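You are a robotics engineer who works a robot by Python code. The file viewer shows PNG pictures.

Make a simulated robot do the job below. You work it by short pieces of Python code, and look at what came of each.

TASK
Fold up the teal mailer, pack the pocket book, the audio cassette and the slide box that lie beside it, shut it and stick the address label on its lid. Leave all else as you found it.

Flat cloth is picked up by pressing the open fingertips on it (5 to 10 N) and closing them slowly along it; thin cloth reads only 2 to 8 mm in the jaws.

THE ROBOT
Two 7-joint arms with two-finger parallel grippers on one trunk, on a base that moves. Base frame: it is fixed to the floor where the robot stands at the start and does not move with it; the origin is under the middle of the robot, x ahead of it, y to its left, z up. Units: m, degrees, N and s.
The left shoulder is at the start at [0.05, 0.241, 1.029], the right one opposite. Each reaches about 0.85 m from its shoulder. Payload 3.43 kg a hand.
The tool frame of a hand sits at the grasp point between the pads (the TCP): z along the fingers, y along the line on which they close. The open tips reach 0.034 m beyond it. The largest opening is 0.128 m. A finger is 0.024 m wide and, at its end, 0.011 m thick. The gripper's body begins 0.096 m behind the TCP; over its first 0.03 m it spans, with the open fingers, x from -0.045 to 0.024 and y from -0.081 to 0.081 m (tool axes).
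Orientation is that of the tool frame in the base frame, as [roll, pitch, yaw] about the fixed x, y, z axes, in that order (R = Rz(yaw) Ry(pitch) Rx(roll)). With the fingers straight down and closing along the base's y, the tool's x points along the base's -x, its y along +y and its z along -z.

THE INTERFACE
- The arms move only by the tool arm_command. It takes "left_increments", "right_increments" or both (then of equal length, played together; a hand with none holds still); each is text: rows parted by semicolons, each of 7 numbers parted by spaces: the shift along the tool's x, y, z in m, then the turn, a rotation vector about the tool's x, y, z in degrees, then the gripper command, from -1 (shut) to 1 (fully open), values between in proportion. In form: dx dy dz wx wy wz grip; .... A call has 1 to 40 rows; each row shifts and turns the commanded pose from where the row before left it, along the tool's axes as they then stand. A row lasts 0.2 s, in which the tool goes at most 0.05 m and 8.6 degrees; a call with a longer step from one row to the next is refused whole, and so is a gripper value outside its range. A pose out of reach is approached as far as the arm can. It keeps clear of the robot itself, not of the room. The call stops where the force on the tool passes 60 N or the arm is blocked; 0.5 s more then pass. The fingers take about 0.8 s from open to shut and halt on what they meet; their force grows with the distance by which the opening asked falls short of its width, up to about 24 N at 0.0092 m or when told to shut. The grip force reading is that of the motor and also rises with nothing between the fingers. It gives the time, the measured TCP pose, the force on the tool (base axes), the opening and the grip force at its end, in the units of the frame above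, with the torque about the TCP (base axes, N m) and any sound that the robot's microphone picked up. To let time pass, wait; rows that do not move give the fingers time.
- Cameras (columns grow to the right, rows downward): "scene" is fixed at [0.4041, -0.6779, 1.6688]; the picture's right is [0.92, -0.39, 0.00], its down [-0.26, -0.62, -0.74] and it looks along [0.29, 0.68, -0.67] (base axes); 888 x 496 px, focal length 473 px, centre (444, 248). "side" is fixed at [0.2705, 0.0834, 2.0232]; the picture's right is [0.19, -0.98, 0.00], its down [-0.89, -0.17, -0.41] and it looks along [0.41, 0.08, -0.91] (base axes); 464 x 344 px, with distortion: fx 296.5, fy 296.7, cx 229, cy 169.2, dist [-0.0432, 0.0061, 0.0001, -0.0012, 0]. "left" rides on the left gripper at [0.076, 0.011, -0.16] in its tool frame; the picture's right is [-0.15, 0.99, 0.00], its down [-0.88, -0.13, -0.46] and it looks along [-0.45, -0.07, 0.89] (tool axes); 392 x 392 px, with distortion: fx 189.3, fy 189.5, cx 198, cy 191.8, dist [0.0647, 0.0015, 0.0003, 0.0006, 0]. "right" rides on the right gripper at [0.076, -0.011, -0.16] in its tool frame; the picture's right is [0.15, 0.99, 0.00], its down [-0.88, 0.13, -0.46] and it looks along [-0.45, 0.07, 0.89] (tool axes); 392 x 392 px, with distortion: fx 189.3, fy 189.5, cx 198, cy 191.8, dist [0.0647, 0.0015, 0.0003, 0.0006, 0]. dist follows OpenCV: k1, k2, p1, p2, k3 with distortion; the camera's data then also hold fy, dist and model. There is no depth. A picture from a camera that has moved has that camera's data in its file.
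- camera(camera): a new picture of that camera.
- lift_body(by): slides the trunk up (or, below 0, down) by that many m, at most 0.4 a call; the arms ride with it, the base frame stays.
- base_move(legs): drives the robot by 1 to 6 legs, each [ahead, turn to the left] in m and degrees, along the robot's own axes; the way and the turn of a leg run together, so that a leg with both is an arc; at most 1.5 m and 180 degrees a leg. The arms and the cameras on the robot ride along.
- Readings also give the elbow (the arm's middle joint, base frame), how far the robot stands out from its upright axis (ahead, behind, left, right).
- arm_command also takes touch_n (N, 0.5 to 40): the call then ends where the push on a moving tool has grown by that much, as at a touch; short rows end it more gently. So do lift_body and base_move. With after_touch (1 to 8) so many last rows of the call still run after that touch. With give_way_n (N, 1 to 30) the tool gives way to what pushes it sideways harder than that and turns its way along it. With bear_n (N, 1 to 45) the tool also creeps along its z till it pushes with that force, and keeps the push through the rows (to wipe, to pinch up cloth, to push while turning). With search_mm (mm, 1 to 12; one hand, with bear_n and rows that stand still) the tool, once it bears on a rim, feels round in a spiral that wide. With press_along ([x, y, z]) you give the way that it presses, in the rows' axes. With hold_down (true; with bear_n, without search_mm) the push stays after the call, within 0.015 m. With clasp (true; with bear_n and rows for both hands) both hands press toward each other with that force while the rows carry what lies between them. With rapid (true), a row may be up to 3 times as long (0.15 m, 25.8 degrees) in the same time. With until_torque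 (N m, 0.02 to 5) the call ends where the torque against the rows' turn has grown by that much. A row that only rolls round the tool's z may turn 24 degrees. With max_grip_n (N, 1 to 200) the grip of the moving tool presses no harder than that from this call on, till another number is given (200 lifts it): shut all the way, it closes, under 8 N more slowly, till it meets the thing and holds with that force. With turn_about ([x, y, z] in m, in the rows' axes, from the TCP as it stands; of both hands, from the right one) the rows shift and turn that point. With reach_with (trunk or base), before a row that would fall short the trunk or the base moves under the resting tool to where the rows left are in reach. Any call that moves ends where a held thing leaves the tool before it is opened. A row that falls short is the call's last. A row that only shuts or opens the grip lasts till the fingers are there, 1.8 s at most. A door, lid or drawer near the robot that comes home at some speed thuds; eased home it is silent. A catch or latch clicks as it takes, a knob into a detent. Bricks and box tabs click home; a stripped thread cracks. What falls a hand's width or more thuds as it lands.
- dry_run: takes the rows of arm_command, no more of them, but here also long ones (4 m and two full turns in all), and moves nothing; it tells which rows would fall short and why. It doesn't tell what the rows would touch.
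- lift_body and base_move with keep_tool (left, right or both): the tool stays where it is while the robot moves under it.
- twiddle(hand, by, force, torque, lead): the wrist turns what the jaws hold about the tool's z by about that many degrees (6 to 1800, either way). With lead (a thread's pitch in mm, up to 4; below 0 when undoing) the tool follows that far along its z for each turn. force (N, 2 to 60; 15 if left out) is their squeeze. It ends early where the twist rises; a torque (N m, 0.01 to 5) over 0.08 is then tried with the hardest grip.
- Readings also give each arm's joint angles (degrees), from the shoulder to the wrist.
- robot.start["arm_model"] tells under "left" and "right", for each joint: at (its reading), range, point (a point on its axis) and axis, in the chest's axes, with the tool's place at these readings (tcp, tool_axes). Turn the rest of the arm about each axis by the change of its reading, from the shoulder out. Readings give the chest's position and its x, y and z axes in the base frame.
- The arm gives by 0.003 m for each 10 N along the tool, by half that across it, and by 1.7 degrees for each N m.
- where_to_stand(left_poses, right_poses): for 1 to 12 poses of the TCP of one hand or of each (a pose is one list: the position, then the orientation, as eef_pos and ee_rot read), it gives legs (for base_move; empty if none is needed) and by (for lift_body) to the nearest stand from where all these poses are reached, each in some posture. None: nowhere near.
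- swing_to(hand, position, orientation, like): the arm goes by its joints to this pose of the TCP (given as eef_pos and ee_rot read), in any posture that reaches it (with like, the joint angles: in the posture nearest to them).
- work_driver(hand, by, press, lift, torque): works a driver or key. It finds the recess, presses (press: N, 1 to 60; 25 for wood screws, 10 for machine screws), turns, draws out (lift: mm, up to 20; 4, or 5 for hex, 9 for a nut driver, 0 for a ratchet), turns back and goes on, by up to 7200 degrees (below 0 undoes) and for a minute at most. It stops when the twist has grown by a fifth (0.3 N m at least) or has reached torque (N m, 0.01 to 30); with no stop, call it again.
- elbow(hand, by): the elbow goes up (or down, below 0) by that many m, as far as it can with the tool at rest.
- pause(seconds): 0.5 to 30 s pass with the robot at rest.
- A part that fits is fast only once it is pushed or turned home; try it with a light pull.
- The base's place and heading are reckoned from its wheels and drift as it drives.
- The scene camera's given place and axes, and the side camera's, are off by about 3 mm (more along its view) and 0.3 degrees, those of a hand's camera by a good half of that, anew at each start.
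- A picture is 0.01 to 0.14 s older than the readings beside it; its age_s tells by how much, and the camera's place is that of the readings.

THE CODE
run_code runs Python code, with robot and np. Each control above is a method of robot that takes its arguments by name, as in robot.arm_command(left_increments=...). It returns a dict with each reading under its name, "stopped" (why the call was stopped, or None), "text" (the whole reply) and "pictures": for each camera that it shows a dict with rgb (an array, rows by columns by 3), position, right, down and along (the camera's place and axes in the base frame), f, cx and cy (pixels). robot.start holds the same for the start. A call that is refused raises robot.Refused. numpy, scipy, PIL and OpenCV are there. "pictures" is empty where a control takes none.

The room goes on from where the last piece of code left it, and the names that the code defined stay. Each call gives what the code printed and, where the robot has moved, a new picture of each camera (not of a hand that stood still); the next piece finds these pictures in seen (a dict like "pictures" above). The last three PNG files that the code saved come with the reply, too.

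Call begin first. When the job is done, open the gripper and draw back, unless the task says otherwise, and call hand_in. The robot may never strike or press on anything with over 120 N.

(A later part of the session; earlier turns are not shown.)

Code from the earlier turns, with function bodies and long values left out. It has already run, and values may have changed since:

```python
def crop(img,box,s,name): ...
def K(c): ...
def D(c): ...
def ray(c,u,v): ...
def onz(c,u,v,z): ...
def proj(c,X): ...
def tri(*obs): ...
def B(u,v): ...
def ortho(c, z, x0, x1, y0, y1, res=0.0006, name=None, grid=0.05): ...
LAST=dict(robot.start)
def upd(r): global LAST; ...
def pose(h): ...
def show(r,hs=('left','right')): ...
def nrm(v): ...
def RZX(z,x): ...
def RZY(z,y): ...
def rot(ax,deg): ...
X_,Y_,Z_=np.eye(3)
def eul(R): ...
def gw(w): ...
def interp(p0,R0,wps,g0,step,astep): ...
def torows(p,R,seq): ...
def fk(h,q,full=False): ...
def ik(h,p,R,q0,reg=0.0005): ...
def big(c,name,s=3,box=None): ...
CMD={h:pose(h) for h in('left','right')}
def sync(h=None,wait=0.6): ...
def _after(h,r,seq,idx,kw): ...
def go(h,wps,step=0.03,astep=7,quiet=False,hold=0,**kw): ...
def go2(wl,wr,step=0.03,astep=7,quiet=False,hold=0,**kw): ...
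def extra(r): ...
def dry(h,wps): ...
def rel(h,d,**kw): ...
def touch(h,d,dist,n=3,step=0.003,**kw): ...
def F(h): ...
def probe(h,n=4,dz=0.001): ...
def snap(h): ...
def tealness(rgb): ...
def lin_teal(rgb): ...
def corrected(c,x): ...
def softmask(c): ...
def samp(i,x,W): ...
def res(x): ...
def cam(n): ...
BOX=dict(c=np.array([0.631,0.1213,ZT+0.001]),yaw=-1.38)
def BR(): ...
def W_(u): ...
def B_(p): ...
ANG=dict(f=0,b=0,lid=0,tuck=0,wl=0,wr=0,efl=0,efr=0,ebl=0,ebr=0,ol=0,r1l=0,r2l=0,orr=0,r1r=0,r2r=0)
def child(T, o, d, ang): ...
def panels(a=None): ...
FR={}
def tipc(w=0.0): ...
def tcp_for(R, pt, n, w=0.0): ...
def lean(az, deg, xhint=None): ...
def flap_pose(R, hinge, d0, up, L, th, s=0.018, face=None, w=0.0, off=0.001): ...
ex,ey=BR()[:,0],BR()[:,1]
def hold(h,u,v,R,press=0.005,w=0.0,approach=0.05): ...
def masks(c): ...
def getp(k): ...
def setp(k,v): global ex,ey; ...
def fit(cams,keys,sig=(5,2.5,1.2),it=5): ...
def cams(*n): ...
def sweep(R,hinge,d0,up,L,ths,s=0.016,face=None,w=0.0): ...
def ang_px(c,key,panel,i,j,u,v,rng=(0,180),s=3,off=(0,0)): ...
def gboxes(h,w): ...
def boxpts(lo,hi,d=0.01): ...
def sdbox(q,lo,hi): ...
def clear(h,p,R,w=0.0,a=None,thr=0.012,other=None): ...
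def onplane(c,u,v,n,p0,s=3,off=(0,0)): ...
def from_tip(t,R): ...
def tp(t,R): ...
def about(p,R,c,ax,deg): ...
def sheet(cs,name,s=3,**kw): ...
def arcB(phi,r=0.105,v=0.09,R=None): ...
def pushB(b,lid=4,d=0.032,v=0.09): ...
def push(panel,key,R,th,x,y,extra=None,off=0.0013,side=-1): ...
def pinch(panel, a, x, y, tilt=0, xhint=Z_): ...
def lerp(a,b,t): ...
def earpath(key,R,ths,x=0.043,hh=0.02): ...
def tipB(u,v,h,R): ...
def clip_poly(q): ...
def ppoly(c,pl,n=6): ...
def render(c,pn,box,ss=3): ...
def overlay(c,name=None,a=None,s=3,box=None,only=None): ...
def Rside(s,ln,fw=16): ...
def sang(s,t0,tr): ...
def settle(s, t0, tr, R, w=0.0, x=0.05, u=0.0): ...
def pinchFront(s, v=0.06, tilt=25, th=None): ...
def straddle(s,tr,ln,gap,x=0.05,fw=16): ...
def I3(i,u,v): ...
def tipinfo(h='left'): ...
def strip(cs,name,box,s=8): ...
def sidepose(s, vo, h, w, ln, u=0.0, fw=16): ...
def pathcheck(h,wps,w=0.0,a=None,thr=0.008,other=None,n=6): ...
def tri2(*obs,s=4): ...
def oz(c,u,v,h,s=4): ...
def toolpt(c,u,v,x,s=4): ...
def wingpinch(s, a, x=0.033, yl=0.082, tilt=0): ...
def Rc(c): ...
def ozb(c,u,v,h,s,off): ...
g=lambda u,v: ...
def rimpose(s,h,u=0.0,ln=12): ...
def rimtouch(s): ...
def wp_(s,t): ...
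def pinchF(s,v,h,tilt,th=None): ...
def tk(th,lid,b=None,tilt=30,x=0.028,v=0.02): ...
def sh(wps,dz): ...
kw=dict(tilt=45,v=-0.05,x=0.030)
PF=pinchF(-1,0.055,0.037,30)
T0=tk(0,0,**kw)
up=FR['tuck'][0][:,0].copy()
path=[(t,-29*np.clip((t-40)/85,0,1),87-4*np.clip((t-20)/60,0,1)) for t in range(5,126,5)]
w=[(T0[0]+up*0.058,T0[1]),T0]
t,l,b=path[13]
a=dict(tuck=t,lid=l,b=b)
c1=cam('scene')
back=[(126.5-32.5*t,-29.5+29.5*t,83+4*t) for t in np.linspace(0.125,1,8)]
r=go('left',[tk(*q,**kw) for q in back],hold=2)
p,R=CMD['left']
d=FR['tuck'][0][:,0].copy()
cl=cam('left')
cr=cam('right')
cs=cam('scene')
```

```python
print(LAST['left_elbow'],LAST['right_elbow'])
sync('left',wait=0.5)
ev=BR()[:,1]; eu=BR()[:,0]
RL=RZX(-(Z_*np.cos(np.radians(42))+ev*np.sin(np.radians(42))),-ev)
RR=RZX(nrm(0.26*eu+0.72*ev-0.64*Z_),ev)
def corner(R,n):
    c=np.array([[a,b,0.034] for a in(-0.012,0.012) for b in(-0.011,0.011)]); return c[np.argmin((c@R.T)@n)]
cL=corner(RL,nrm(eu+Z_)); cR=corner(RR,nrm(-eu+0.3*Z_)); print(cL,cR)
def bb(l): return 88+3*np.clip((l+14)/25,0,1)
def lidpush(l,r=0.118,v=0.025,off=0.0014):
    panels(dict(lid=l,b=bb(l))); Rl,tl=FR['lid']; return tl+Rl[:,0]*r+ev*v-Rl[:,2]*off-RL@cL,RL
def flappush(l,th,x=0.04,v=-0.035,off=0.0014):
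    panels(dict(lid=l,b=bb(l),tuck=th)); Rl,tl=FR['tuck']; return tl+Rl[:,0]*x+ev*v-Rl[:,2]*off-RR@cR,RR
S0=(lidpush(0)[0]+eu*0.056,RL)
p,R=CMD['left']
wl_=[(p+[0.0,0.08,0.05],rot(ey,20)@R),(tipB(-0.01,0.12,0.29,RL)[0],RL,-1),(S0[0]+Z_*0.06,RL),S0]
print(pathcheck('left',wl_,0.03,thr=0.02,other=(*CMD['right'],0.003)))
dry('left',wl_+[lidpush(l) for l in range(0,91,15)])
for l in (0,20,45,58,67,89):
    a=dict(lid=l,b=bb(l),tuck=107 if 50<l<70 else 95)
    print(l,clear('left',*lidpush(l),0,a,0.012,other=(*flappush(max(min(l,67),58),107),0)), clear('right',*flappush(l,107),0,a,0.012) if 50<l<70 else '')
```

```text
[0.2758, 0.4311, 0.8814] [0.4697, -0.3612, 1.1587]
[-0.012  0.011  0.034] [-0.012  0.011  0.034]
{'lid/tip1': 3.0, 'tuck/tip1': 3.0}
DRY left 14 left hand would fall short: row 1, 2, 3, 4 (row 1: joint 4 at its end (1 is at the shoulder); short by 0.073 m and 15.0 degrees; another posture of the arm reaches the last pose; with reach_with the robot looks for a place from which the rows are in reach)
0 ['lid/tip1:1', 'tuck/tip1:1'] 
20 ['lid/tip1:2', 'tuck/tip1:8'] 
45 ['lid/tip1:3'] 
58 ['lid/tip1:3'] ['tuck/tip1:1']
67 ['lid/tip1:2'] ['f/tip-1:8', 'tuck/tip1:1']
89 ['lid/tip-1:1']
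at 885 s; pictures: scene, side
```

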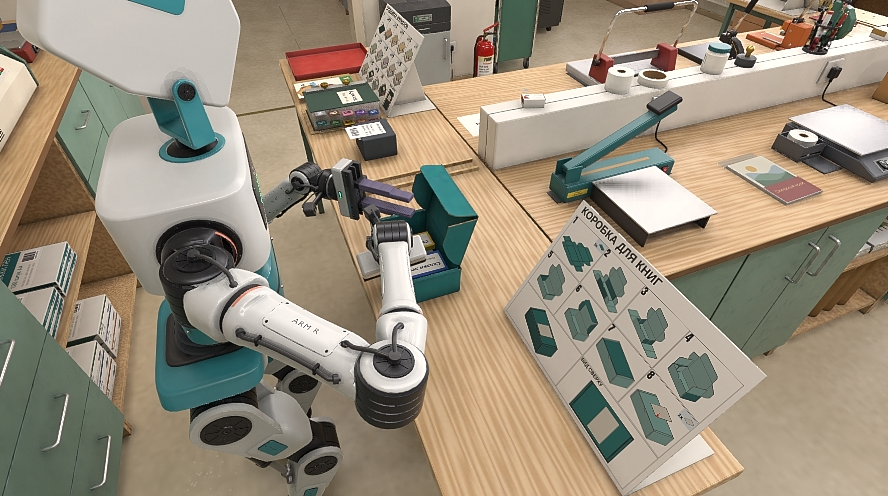

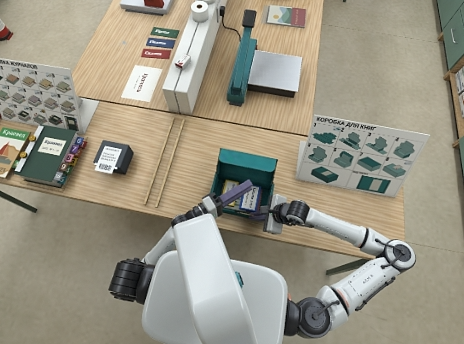

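```python
p,R=CMD['left']
w=[(p+[-0.005,0.13,0.02],rot(Z_,-28)@R,-1)]
print(pathcheck('left',w,0.03,thr=0.02,other=(*CMD['right'],0.003))); dry('left',w)
go('left',w,hold=2); print(LAST['left_elbow'])
r=upd(robot.elbow(hand='left',by=0.3)); extra(r); show(r,('left',)); print(LAST['left_elbow'])
sync('left',wait=0.5)
S0=(lidpush(0)[0]+eu*0.06,RL)
wl_=[(tipB(-0.01,0.15,0.29,RL)[0],RL,-1),(tipB(0.12,0.08,0.29,RL)[0],RL),(S0[0]+Z_*0.06,RL),S0]
print(pathcheck('left',wl_,0.0,thr=0.02,other=(*CMD['right'],0.003)))
dry('left',wl_+[lidpush(l) for l in range(0,91,15)])
```

```text
{}
DRY left 2 every row is in reach
left [0.6208, 0.2368, 1.084] [-89.4, 0.9, -164.5] F [-0.1, -0.7, -0.3] T [-0.01, 0.01, 0.01] w 0.0 ff 18.3 q [4.1, 50.1, -5.1, 123.4, -53.8, 47.6, -153.0]
[0.3075, 0.5933, 0.9856]
  > left hand out of reach, approached as far as the arm can: row 1
left [0.6208, 0.2365, 1.084] [-89.4, 0.9, -164.5] F [0.4, 0.5, 0.3] T [0.0, 0.02, -0.01] w 0.0 ff 17.9 q [9.8, 64.7, -18.6, 123.5, -33.8, 36.8, -169.4]
[0.3111, 0.6343, 1.0509]
{}
DRY left 15 every row is in reach
at 888 s; pictures: scene, left, side
```

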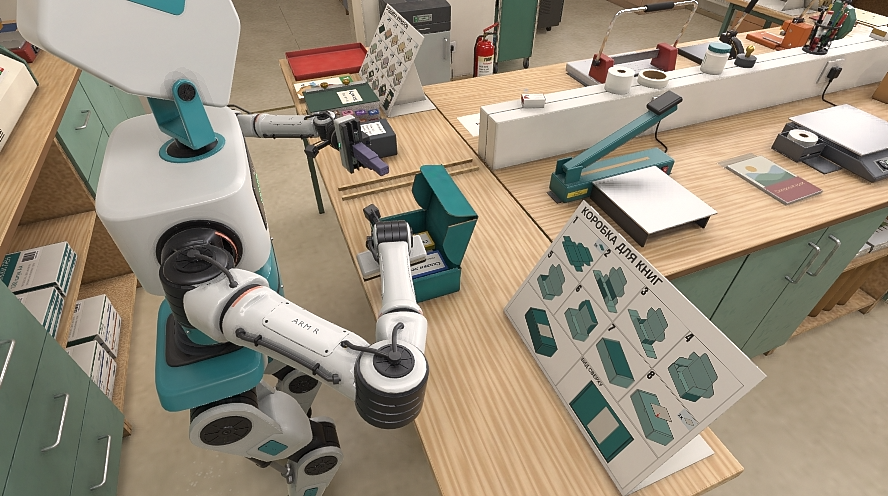

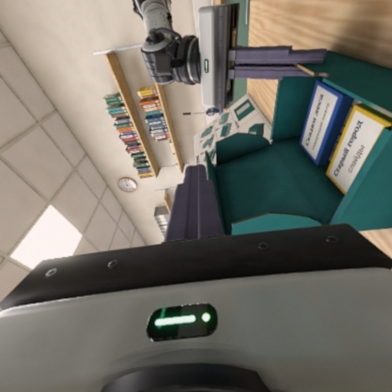

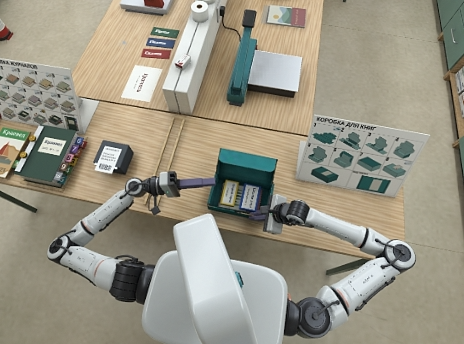

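```python
go('left',wl_[:2],hold=2); print(LAST['left_elbow'])
sync('left',wait=0.5)
go('left',wl_[2:],step=0.02,hold=2); print(LAST['left_elbow'])
p,R=CMD['right']
go('right',[(p,R,gw(0.016))],hold=3,quiet=True)
go('right',[(p-R[:,2]*0.06,R)],hold=1,quiet=True)
STOP=(W_([-0.080,-0.04,0.025])-RR@cR,RR)
wr_=[(W_([-0.10,-0.07,0.09])-RR@cR,RR,-1),(W_([-0.095,-0.04,0.025])-RR@cR,RR),STOP]
print(pathcheck('right',wr_,0.0,thr=0.012)); dry('right',wr_+[flappush(58,107),flappush(67,107)])
cl=cam('left'); overlay(cl,'a.png',s=4)
```

```text
left [0.7837, 0.2167, 1.1769] [-179.9, -42.3, -91.8] F [-0.3, 1.1, -0.2] T [-0.04, -0.01, -0.01] w 0.0 ff 17.8 q [92.7, 28.1, -58.1, 60.9, -68.7, 95.5, -50.5]
[0.5522, 0.4869, 1.205]
left [0.8055, 0.1474, 1.0789] [-180.0, -42.3, -91.9] F [-0.6, 0.5, -0.4] T [-0.03, -0.01, 0.01] w 0.0 ff 18.0 q [84.2, 21.1, -62.1, 60.1, -73.8, 84.2, -53.0]
[0.5688, 0.4521, 1.1612]
{'f/tip1': 8.0}
DRY right 5 right hand would fall short: row 1, 2 (row 1: joint 4 at its end (1 is at the shoulder); short by 0.013 m and 6.0 degrees; another posture of the arm reaches the last pose; with reach_with the robot looks for a place from which the rows are in reach)
at 898 s; pictures: scene, right, left, side, a.png
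```

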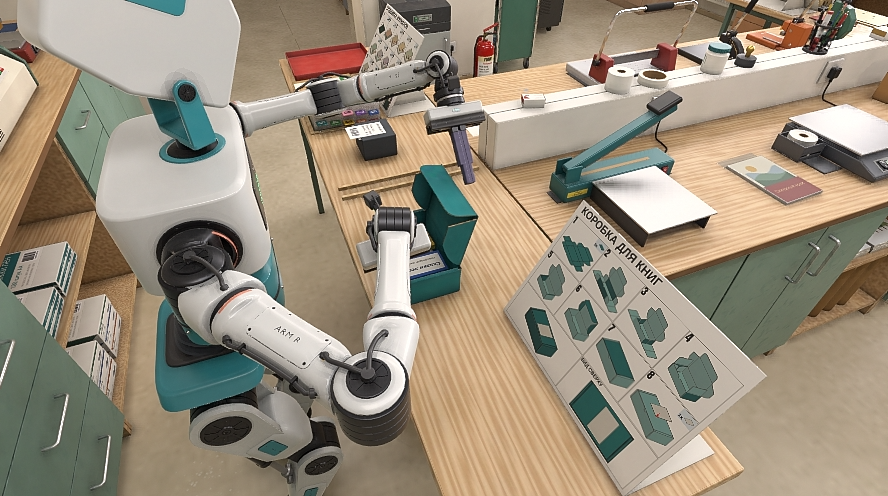

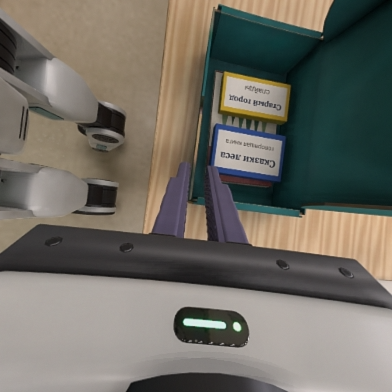

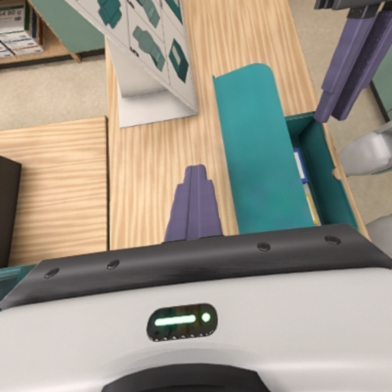

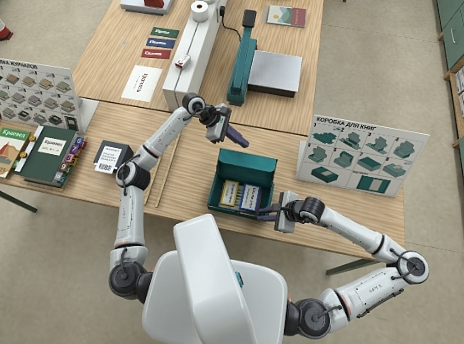

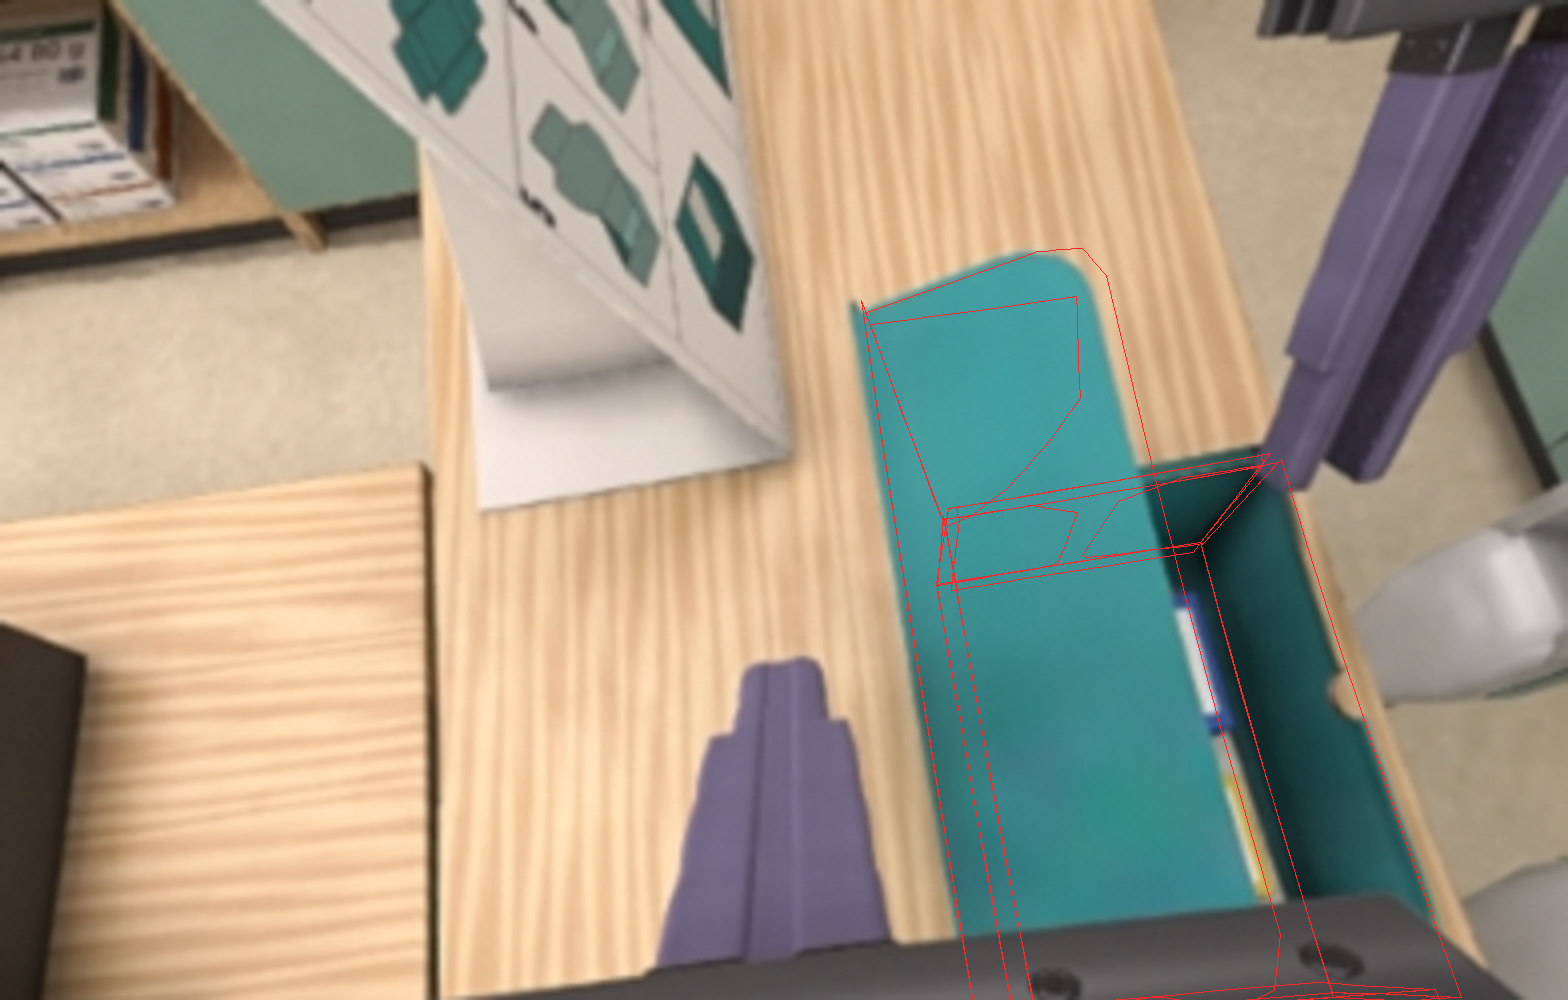

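```python
RR=RZX(nrm(0.08*eu+0.70*ev-0.70*Z_),ev); cR=corner(RR,nrm(-eu+0.3*Z_))
sync('right',wait=0.5)
STOP=(W_([-0.078,-0.06,0.02])-RR@cR,RR)
wr_=[(W_([-0.098,-0.08,0.09])-RR@cR,RR,-1),(W_([-0.09,-0.06,0.02])-RR@cR,RR),STOP]
print(pathcheck('right',wr_,0.0,thr=0.012)); dry('right',wr_+[flappush(58,107),flappush(67,107)])
for l in (20,35,50,58): print(l,clear('right',*STOP,0,dict(lid=l,b=91),0.02,other=(*lidpush(l,v=0.01),0)))
go('right',wr_,step=0.015,hold=2)
r=go('left',[lidpush(l,v=0.01) for l in (0,4,8,12,16,20)],step=0.008,hold=2); show(r,('right',))
ANG.update(lid=20,b=91)
cl=cam('left'); cr=cam('right'); cs=cam('scene')
overlay(cl,'a.png',s=3); overlay(cr,'b.png',s=3); overlay(cs,'c.png')
```

```text
{'f/fin1': 3.0, 'efr/fin1': 5.0, 'orr/fin1': 9.0}
DRY right 5 every row is in reach
20 ['f/fin1:3', 'efr/fin1:5', 'wr/body:19', 'orr/fin1:9', 'r1r/fin1:13', 'r2r/fin1:13', 'table/tip1:20', 'table/tip-1:19']
35 ['f/fin1:3', 'efr/fin1:5', 'wr/body:18', 'orr/fin1:9', 'r1r/fin1:13', 'r2r/fin1:13', 'table/tip1:20', 'table/tip-1:19']
50 ['f/fin1:3', 'efr/fin1:5', 'lid/body:18', 'tuck/fin1:12', 'wr/body:18', 'orr/fin1:9', 'r1r/fin1:13', 'r2r/fin1:13', 'table/tip1:20', 'table/tip-1:19']
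58 ['f/fin1:3', 'efr/fin1:5', 'lid/body:18', 'tuck/fin1:3', 'orr/fin1:9', 'r1r/fin1:13', 'r2r/fin1:13', 'table/tip1:20', 'table/tip-1:19']
right [0.5614, 0.0412, 0.9112] [170.7, -44.7, 95.0] F [0.4, 1.2, 0.4] T [0.0, -0.03, 0.03] w 0.0001 ff 19.2 q [72.5, 63.5, -94.5, 130.8, -94.1, 36.3, -30.5]
left [0.7001, 0.1347, 1.0741] [-179.9, -42.3, -91.8] F [1.5, 0.0, 1.5] T [0.01, 0.0, 0.03] w 0.0 ff 17.4 q [78.1, 34.1, -62.3, 94.3, -75.3, 76.0, -33.9]
right [0.5613, 0.0412, 0.9112] [170.7, -44.7, 94.9] F [-0.8, -0.4, -0.5] T [-0.01, -0.01, -0.01] w 0.0001 ff 19.3 q [71.9, 63.3, -94.9, 130.4, -94.8, 35.7, -30.7]
at 905 s; pictures: scene, right, left, side, a.png, b.png, c.png
```

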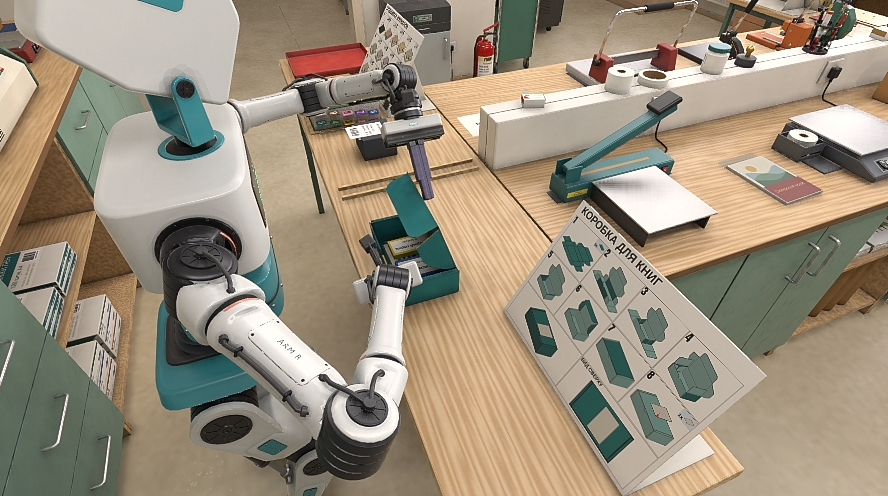

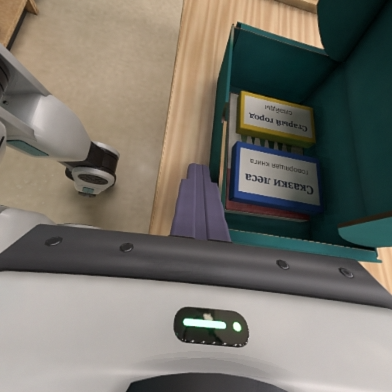

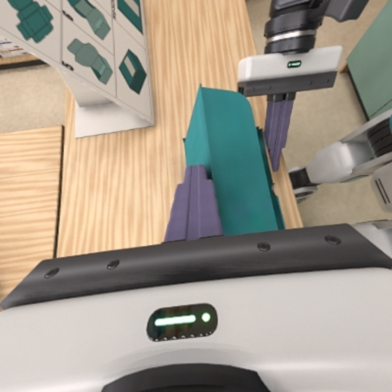

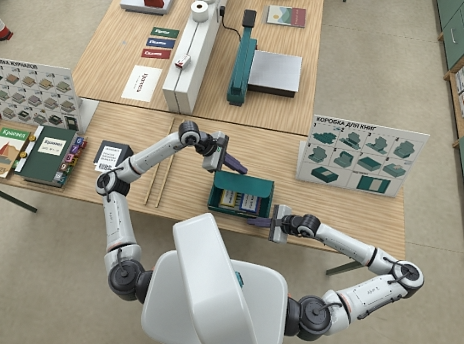

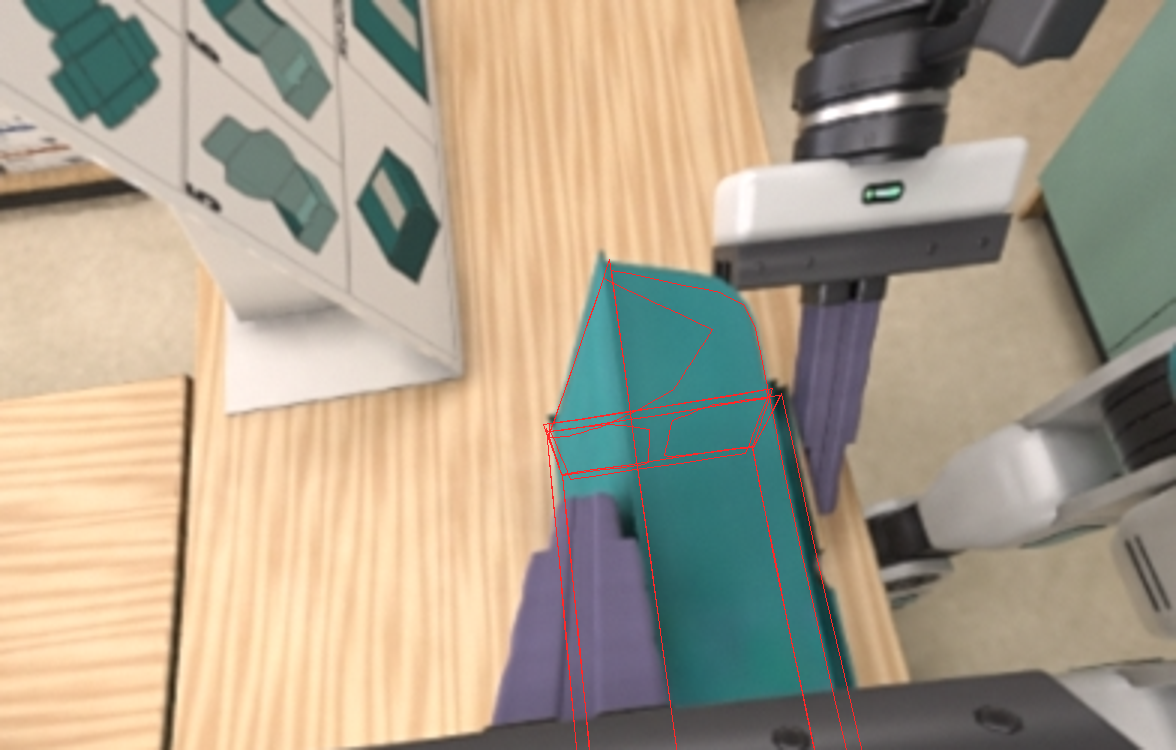

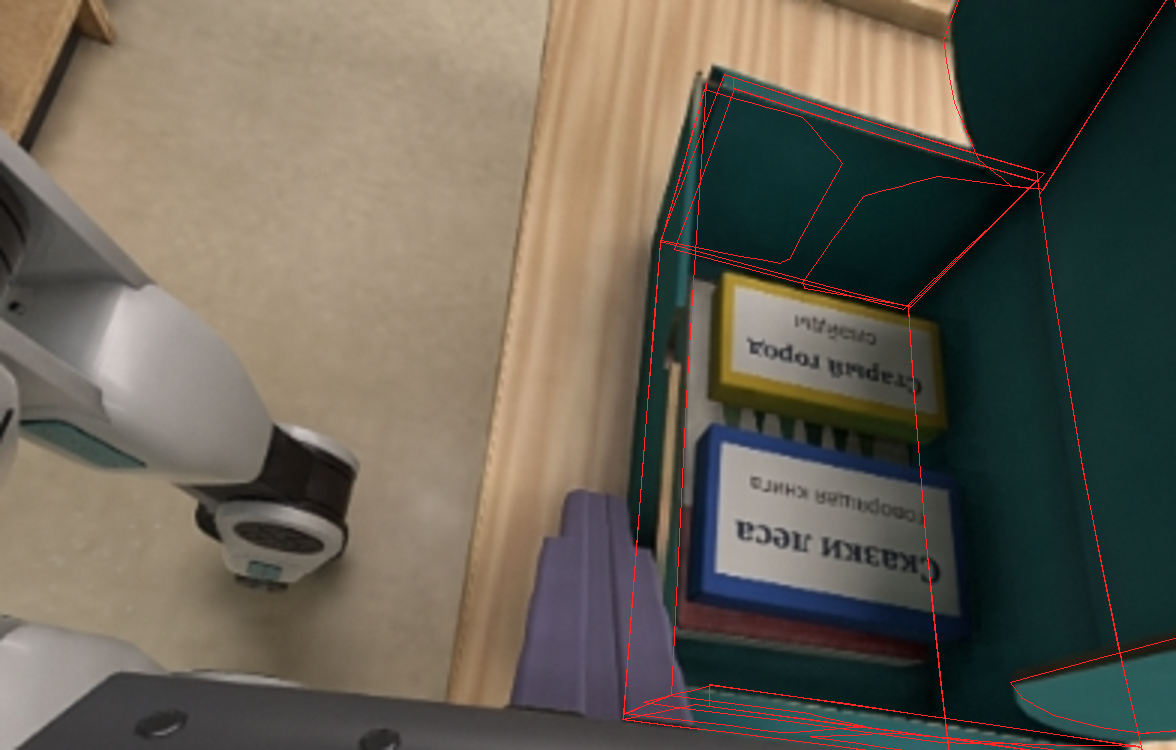

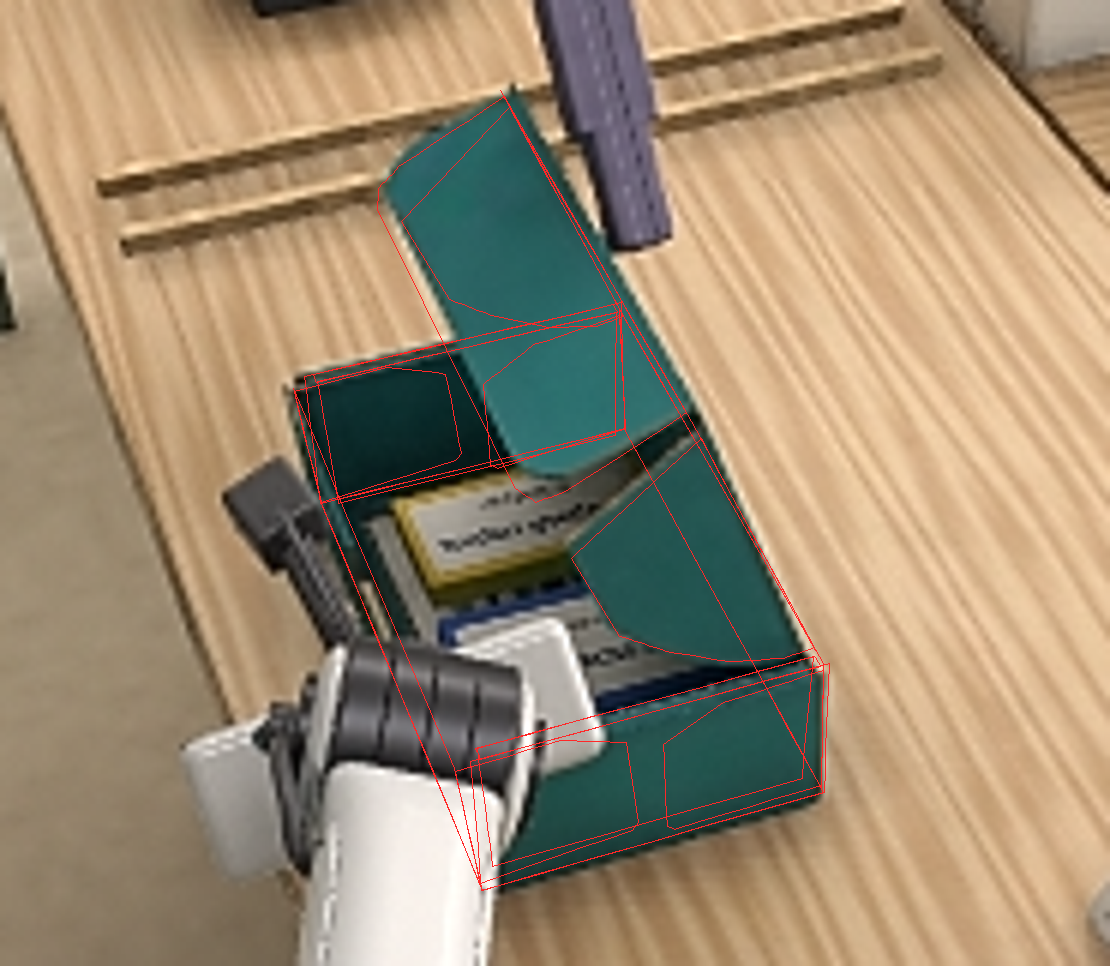

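```python
BOX['c'][0]-=0.0015
for ls in [(24,28,32),(36,40,44,48)]:
    r=go('left',[lidpush(l,v=0.01) for l in ls],step=0.006,hold=1); show(r,('right',))
    if np.linalg.norm(r['left_force'])>6: break
ANG.update(lid=ls[-1])
cl=cam('left'); cr=cam('right'); cs=cam('scene')
overlay(cl,'a.png',s=4); overlay(cr,'b.png',s=4); overlay(cs,'c.png')
```

```text
left [0.6759, 0.1362, 1.0624] [-179.8, -42.4, -91.9] F [1.7, -0.6, 2.8] T [-0.06, -0.03, 0.02] w 0.0 ff 17.6 q [76.1, 37.1, -62.4, 101.2, -76.3, 73.8, -30.8]
right [0.5612, 0.041, 0.9111] [170.7, -44.7, 94.9] F [-0.1, 0.0, -0.2] T [-0.01, 0.0, 0.0] w 0.0001 ff 18.9 q [71.9, 63.3, -94.9, 130.5, -94.8, 35.7, -30.7]
left [0.6503, 0.137, 1.0408] [-179.9, -42.2, -91.8] F [0.5, 1.9, 3.1] T [0.01, 0.0, 0.0] w 0.0 ff 17.8 q [73.0, 39.8, -63.3, 107.8, -78.7, 70.9, -28.2]
right [0.5612, 0.0412, 0.9112] [170.7, -44.7, 94.9] F [0.6, 0.4, 0.9] T [0.03, -0.03, -0.02] w 0.0001 ff 19.0 q [71.9, 63.3, -94.9, 130.4, -94.8, 35.8, -30.7]
at 908 s; pictures: scene, left, side, a.png, b.png, c.png
```

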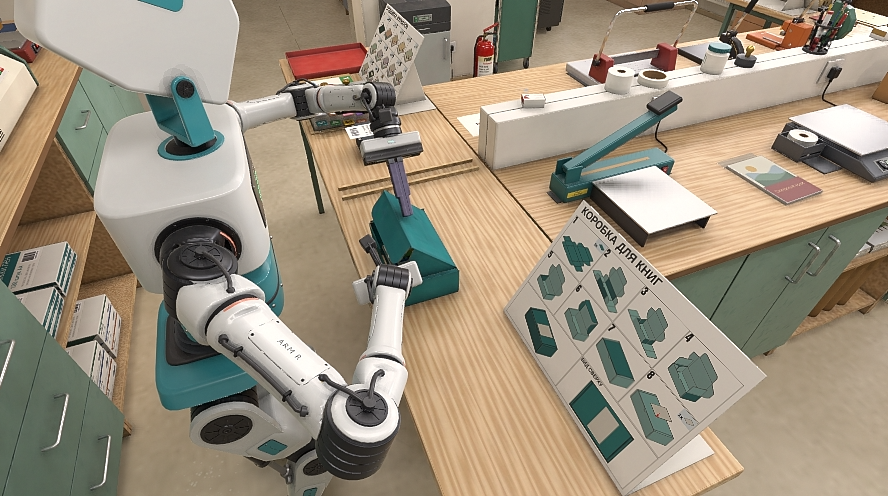

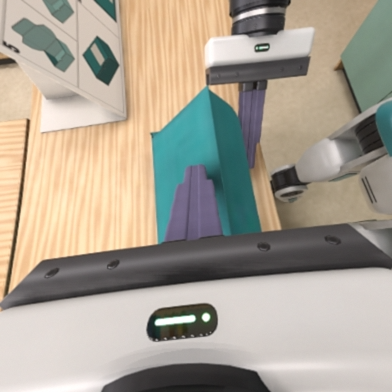

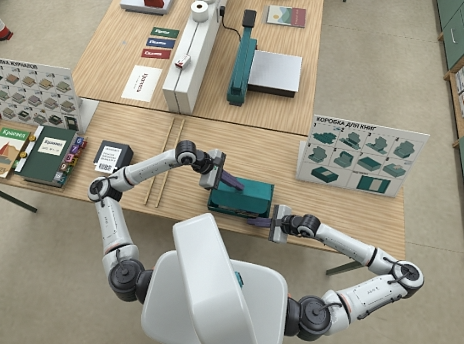

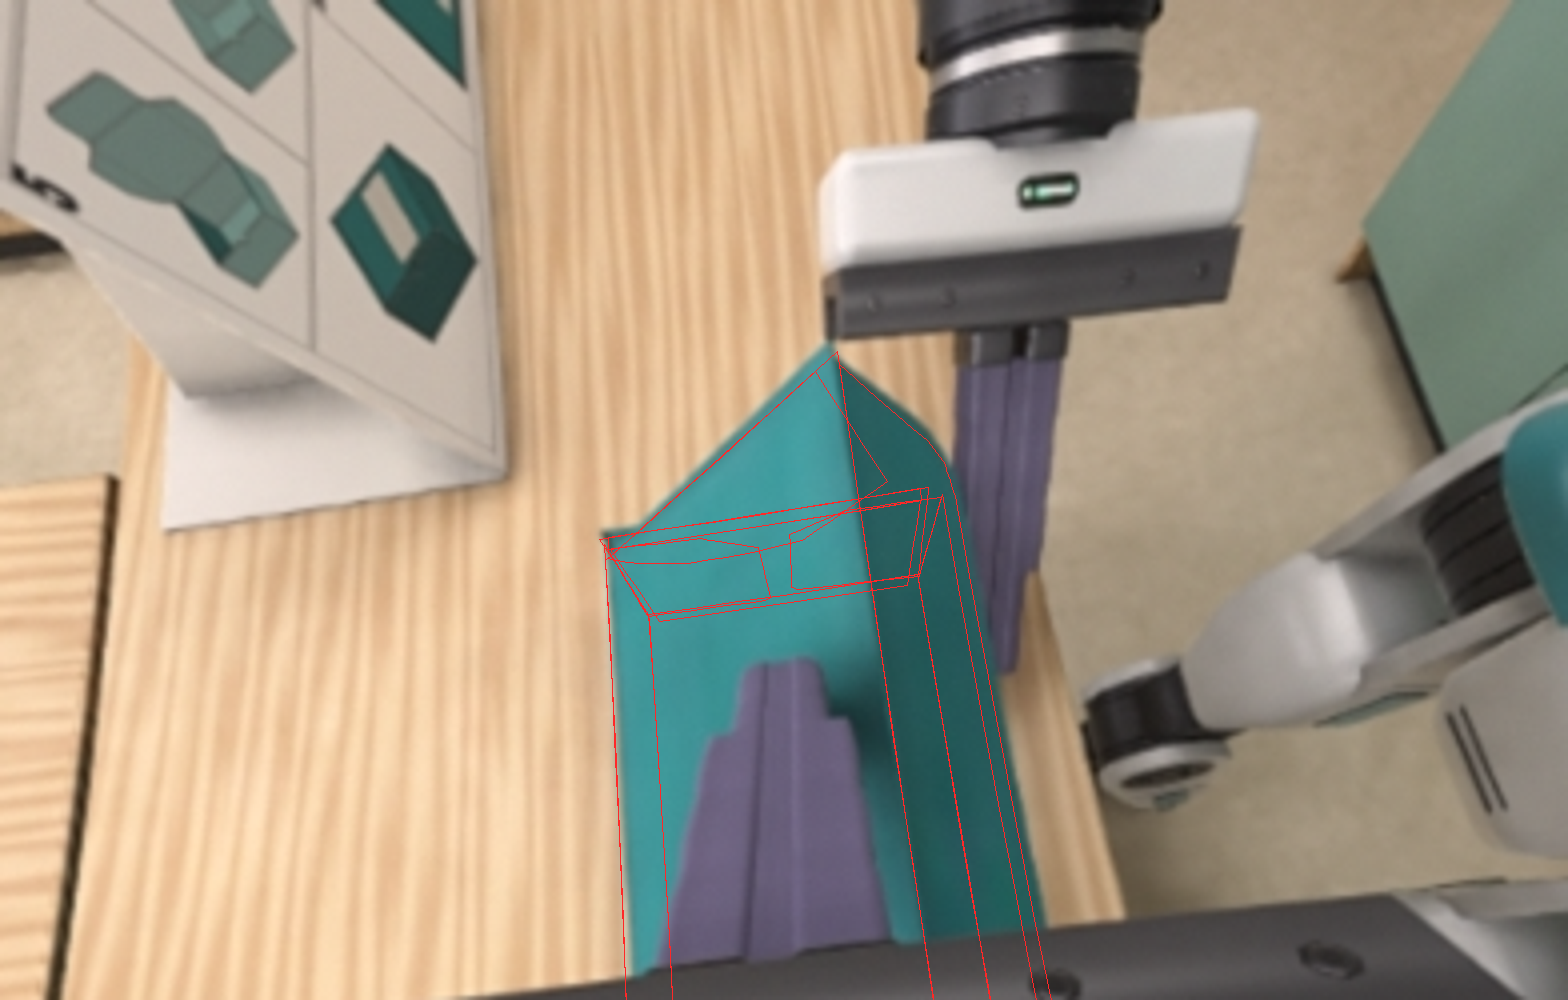

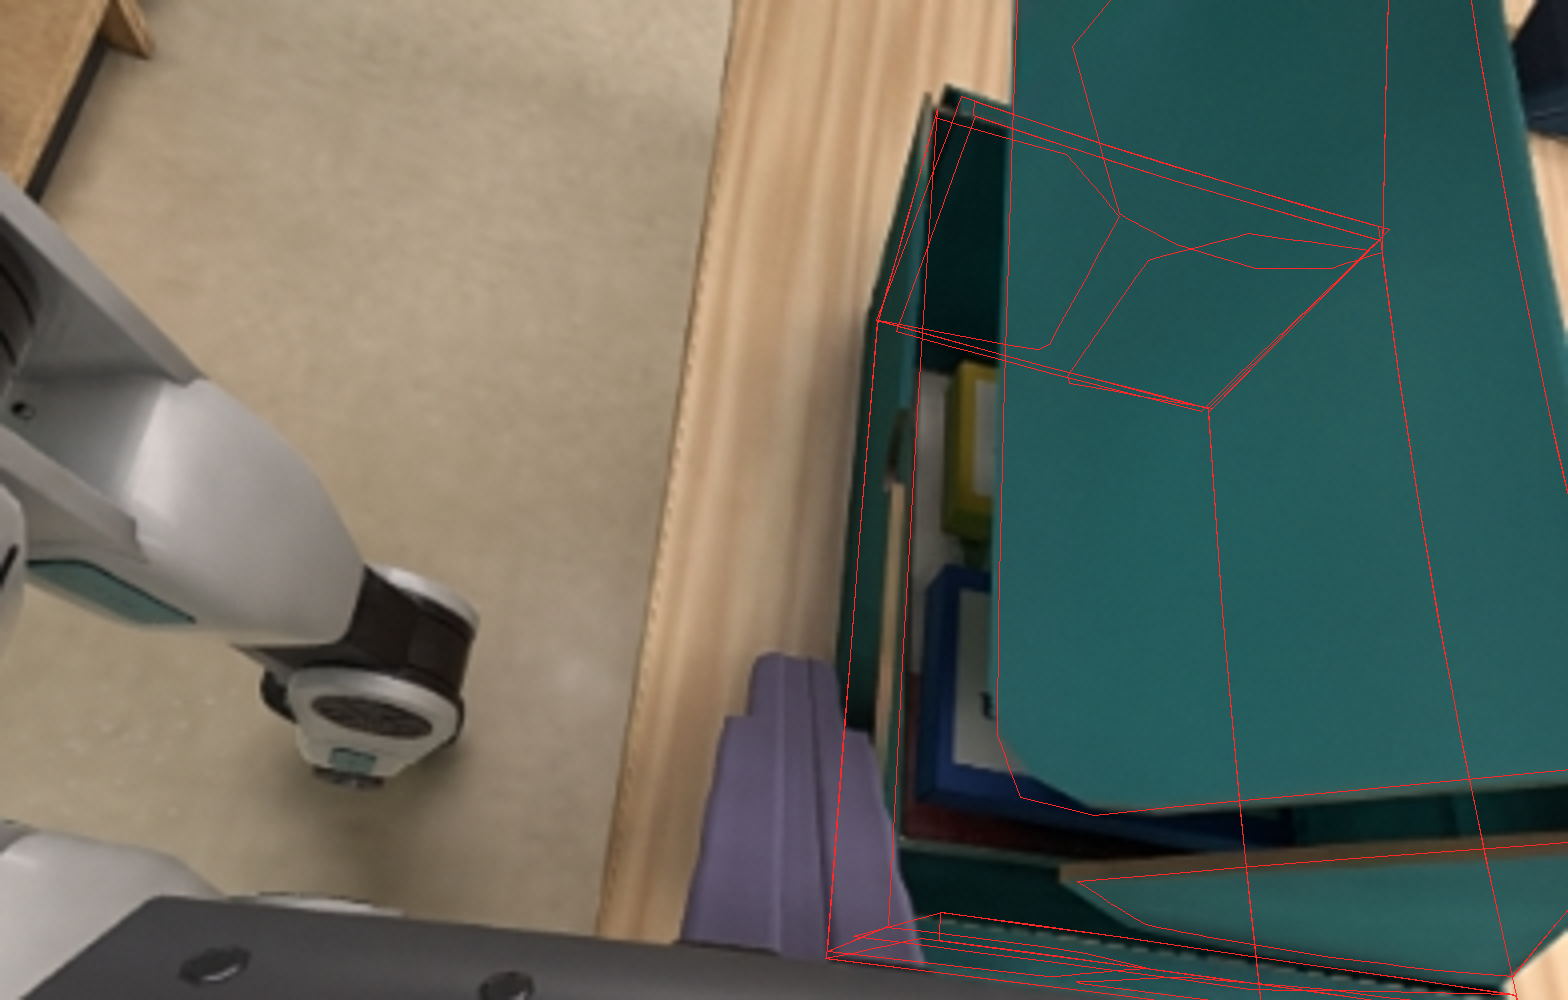

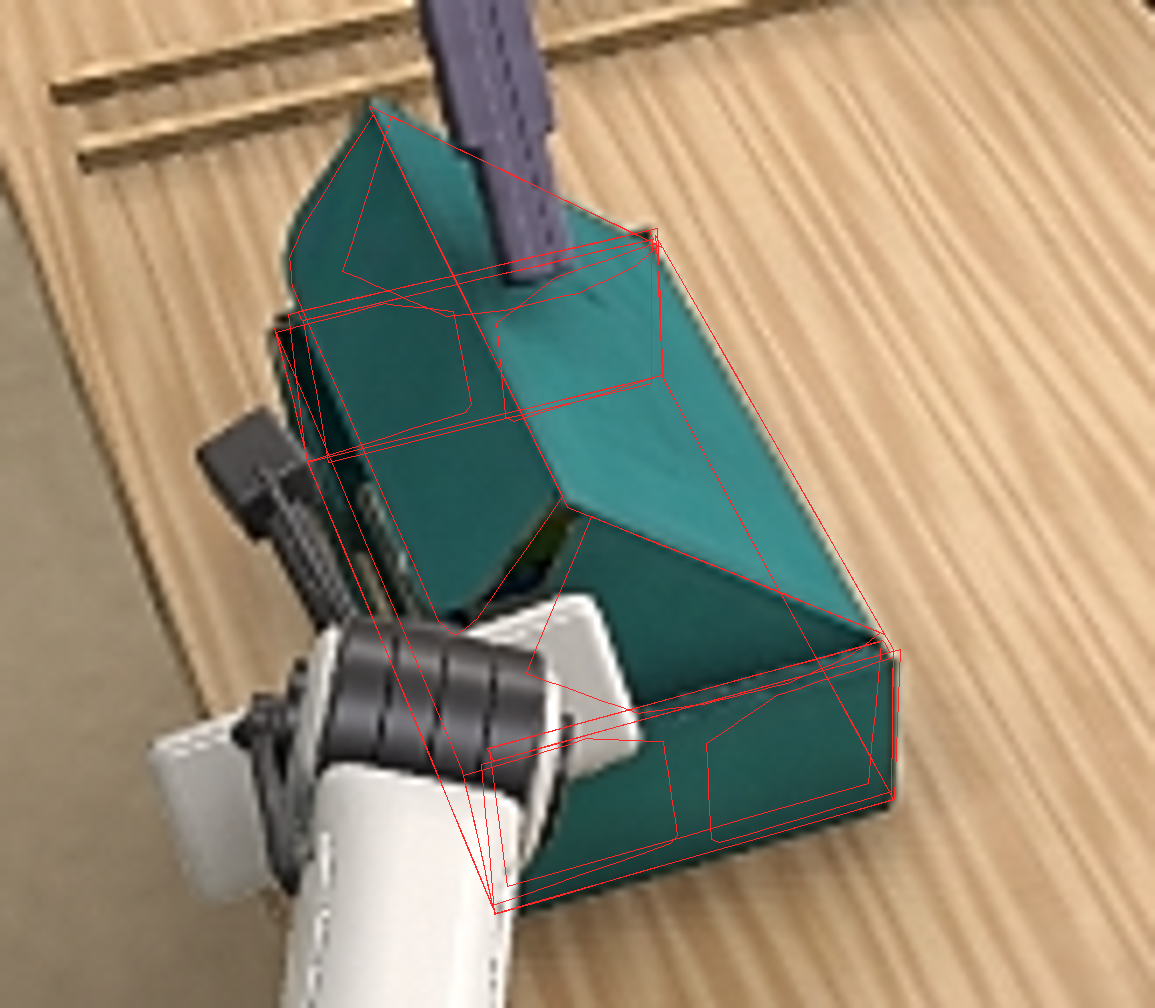

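```python
P0=flappush(58,95)
wr_=[(STOP[0]-eu*0.015,RR),(P0[0]-eu*0.02,RR)]
print(pathcheck('right',wr_,0.0,thr=0.012)); dry('right',wr_)
go('right',wr_,step=0.02,hold=1,quiet=True)
r=go('left',[lidpush(l,v=0.01) for l in (52,55,58)],step=0.006,hold=1)
r=go('right',[P0]+[flappush(58,t) for t in (100,104,108)],step=0.005,hold=2); show(r,('left',))
ANG.update(lid=58,tuck=108)
cl=cam('left'); cr=cam('right'); cs=cam('scene')
overlay(cl,'a.png',s=4); overlay(cr,'b.png',s=4); overlay(cs,'c.png')
```

```text
{}
DRY right 2 every row is in reach
left [0.6387, 0.1352, 1.0261] [-179.8, -42.4, -91.9] F [-0.1, -1.2, 2.2] T [-0.04, 0.02, -0.01] w 0.0 ff 17.6 q [70.9, 41.2, -64.1, 110.9, -80.3, 68.8, -27.5]
right [0.5816, 0.0675, 0.9912] [170.9, -44.7, 95.0] F [-1.8, 1.4, 2.1] T [0.08, 0.05, 0.09] w 0.0001 ff 18.4 q [81.2, 58.4, -85.2, 130.5, -85.2, 46.3, -23.3]
left [0.6389, 0.1353, 1.0257] [-179.8, -42.3, -91.9] F [1.7, -0.5, 1.3] T [-0.07, 0.0, 0.01] w 0.0 ff 18.1 q [71.9, 41.1, -63.8, 110.7, -79.7, 69.5, -27.0]
at 914 s; pictures: scene, right, left, side, a.png, b.png, c.png
```

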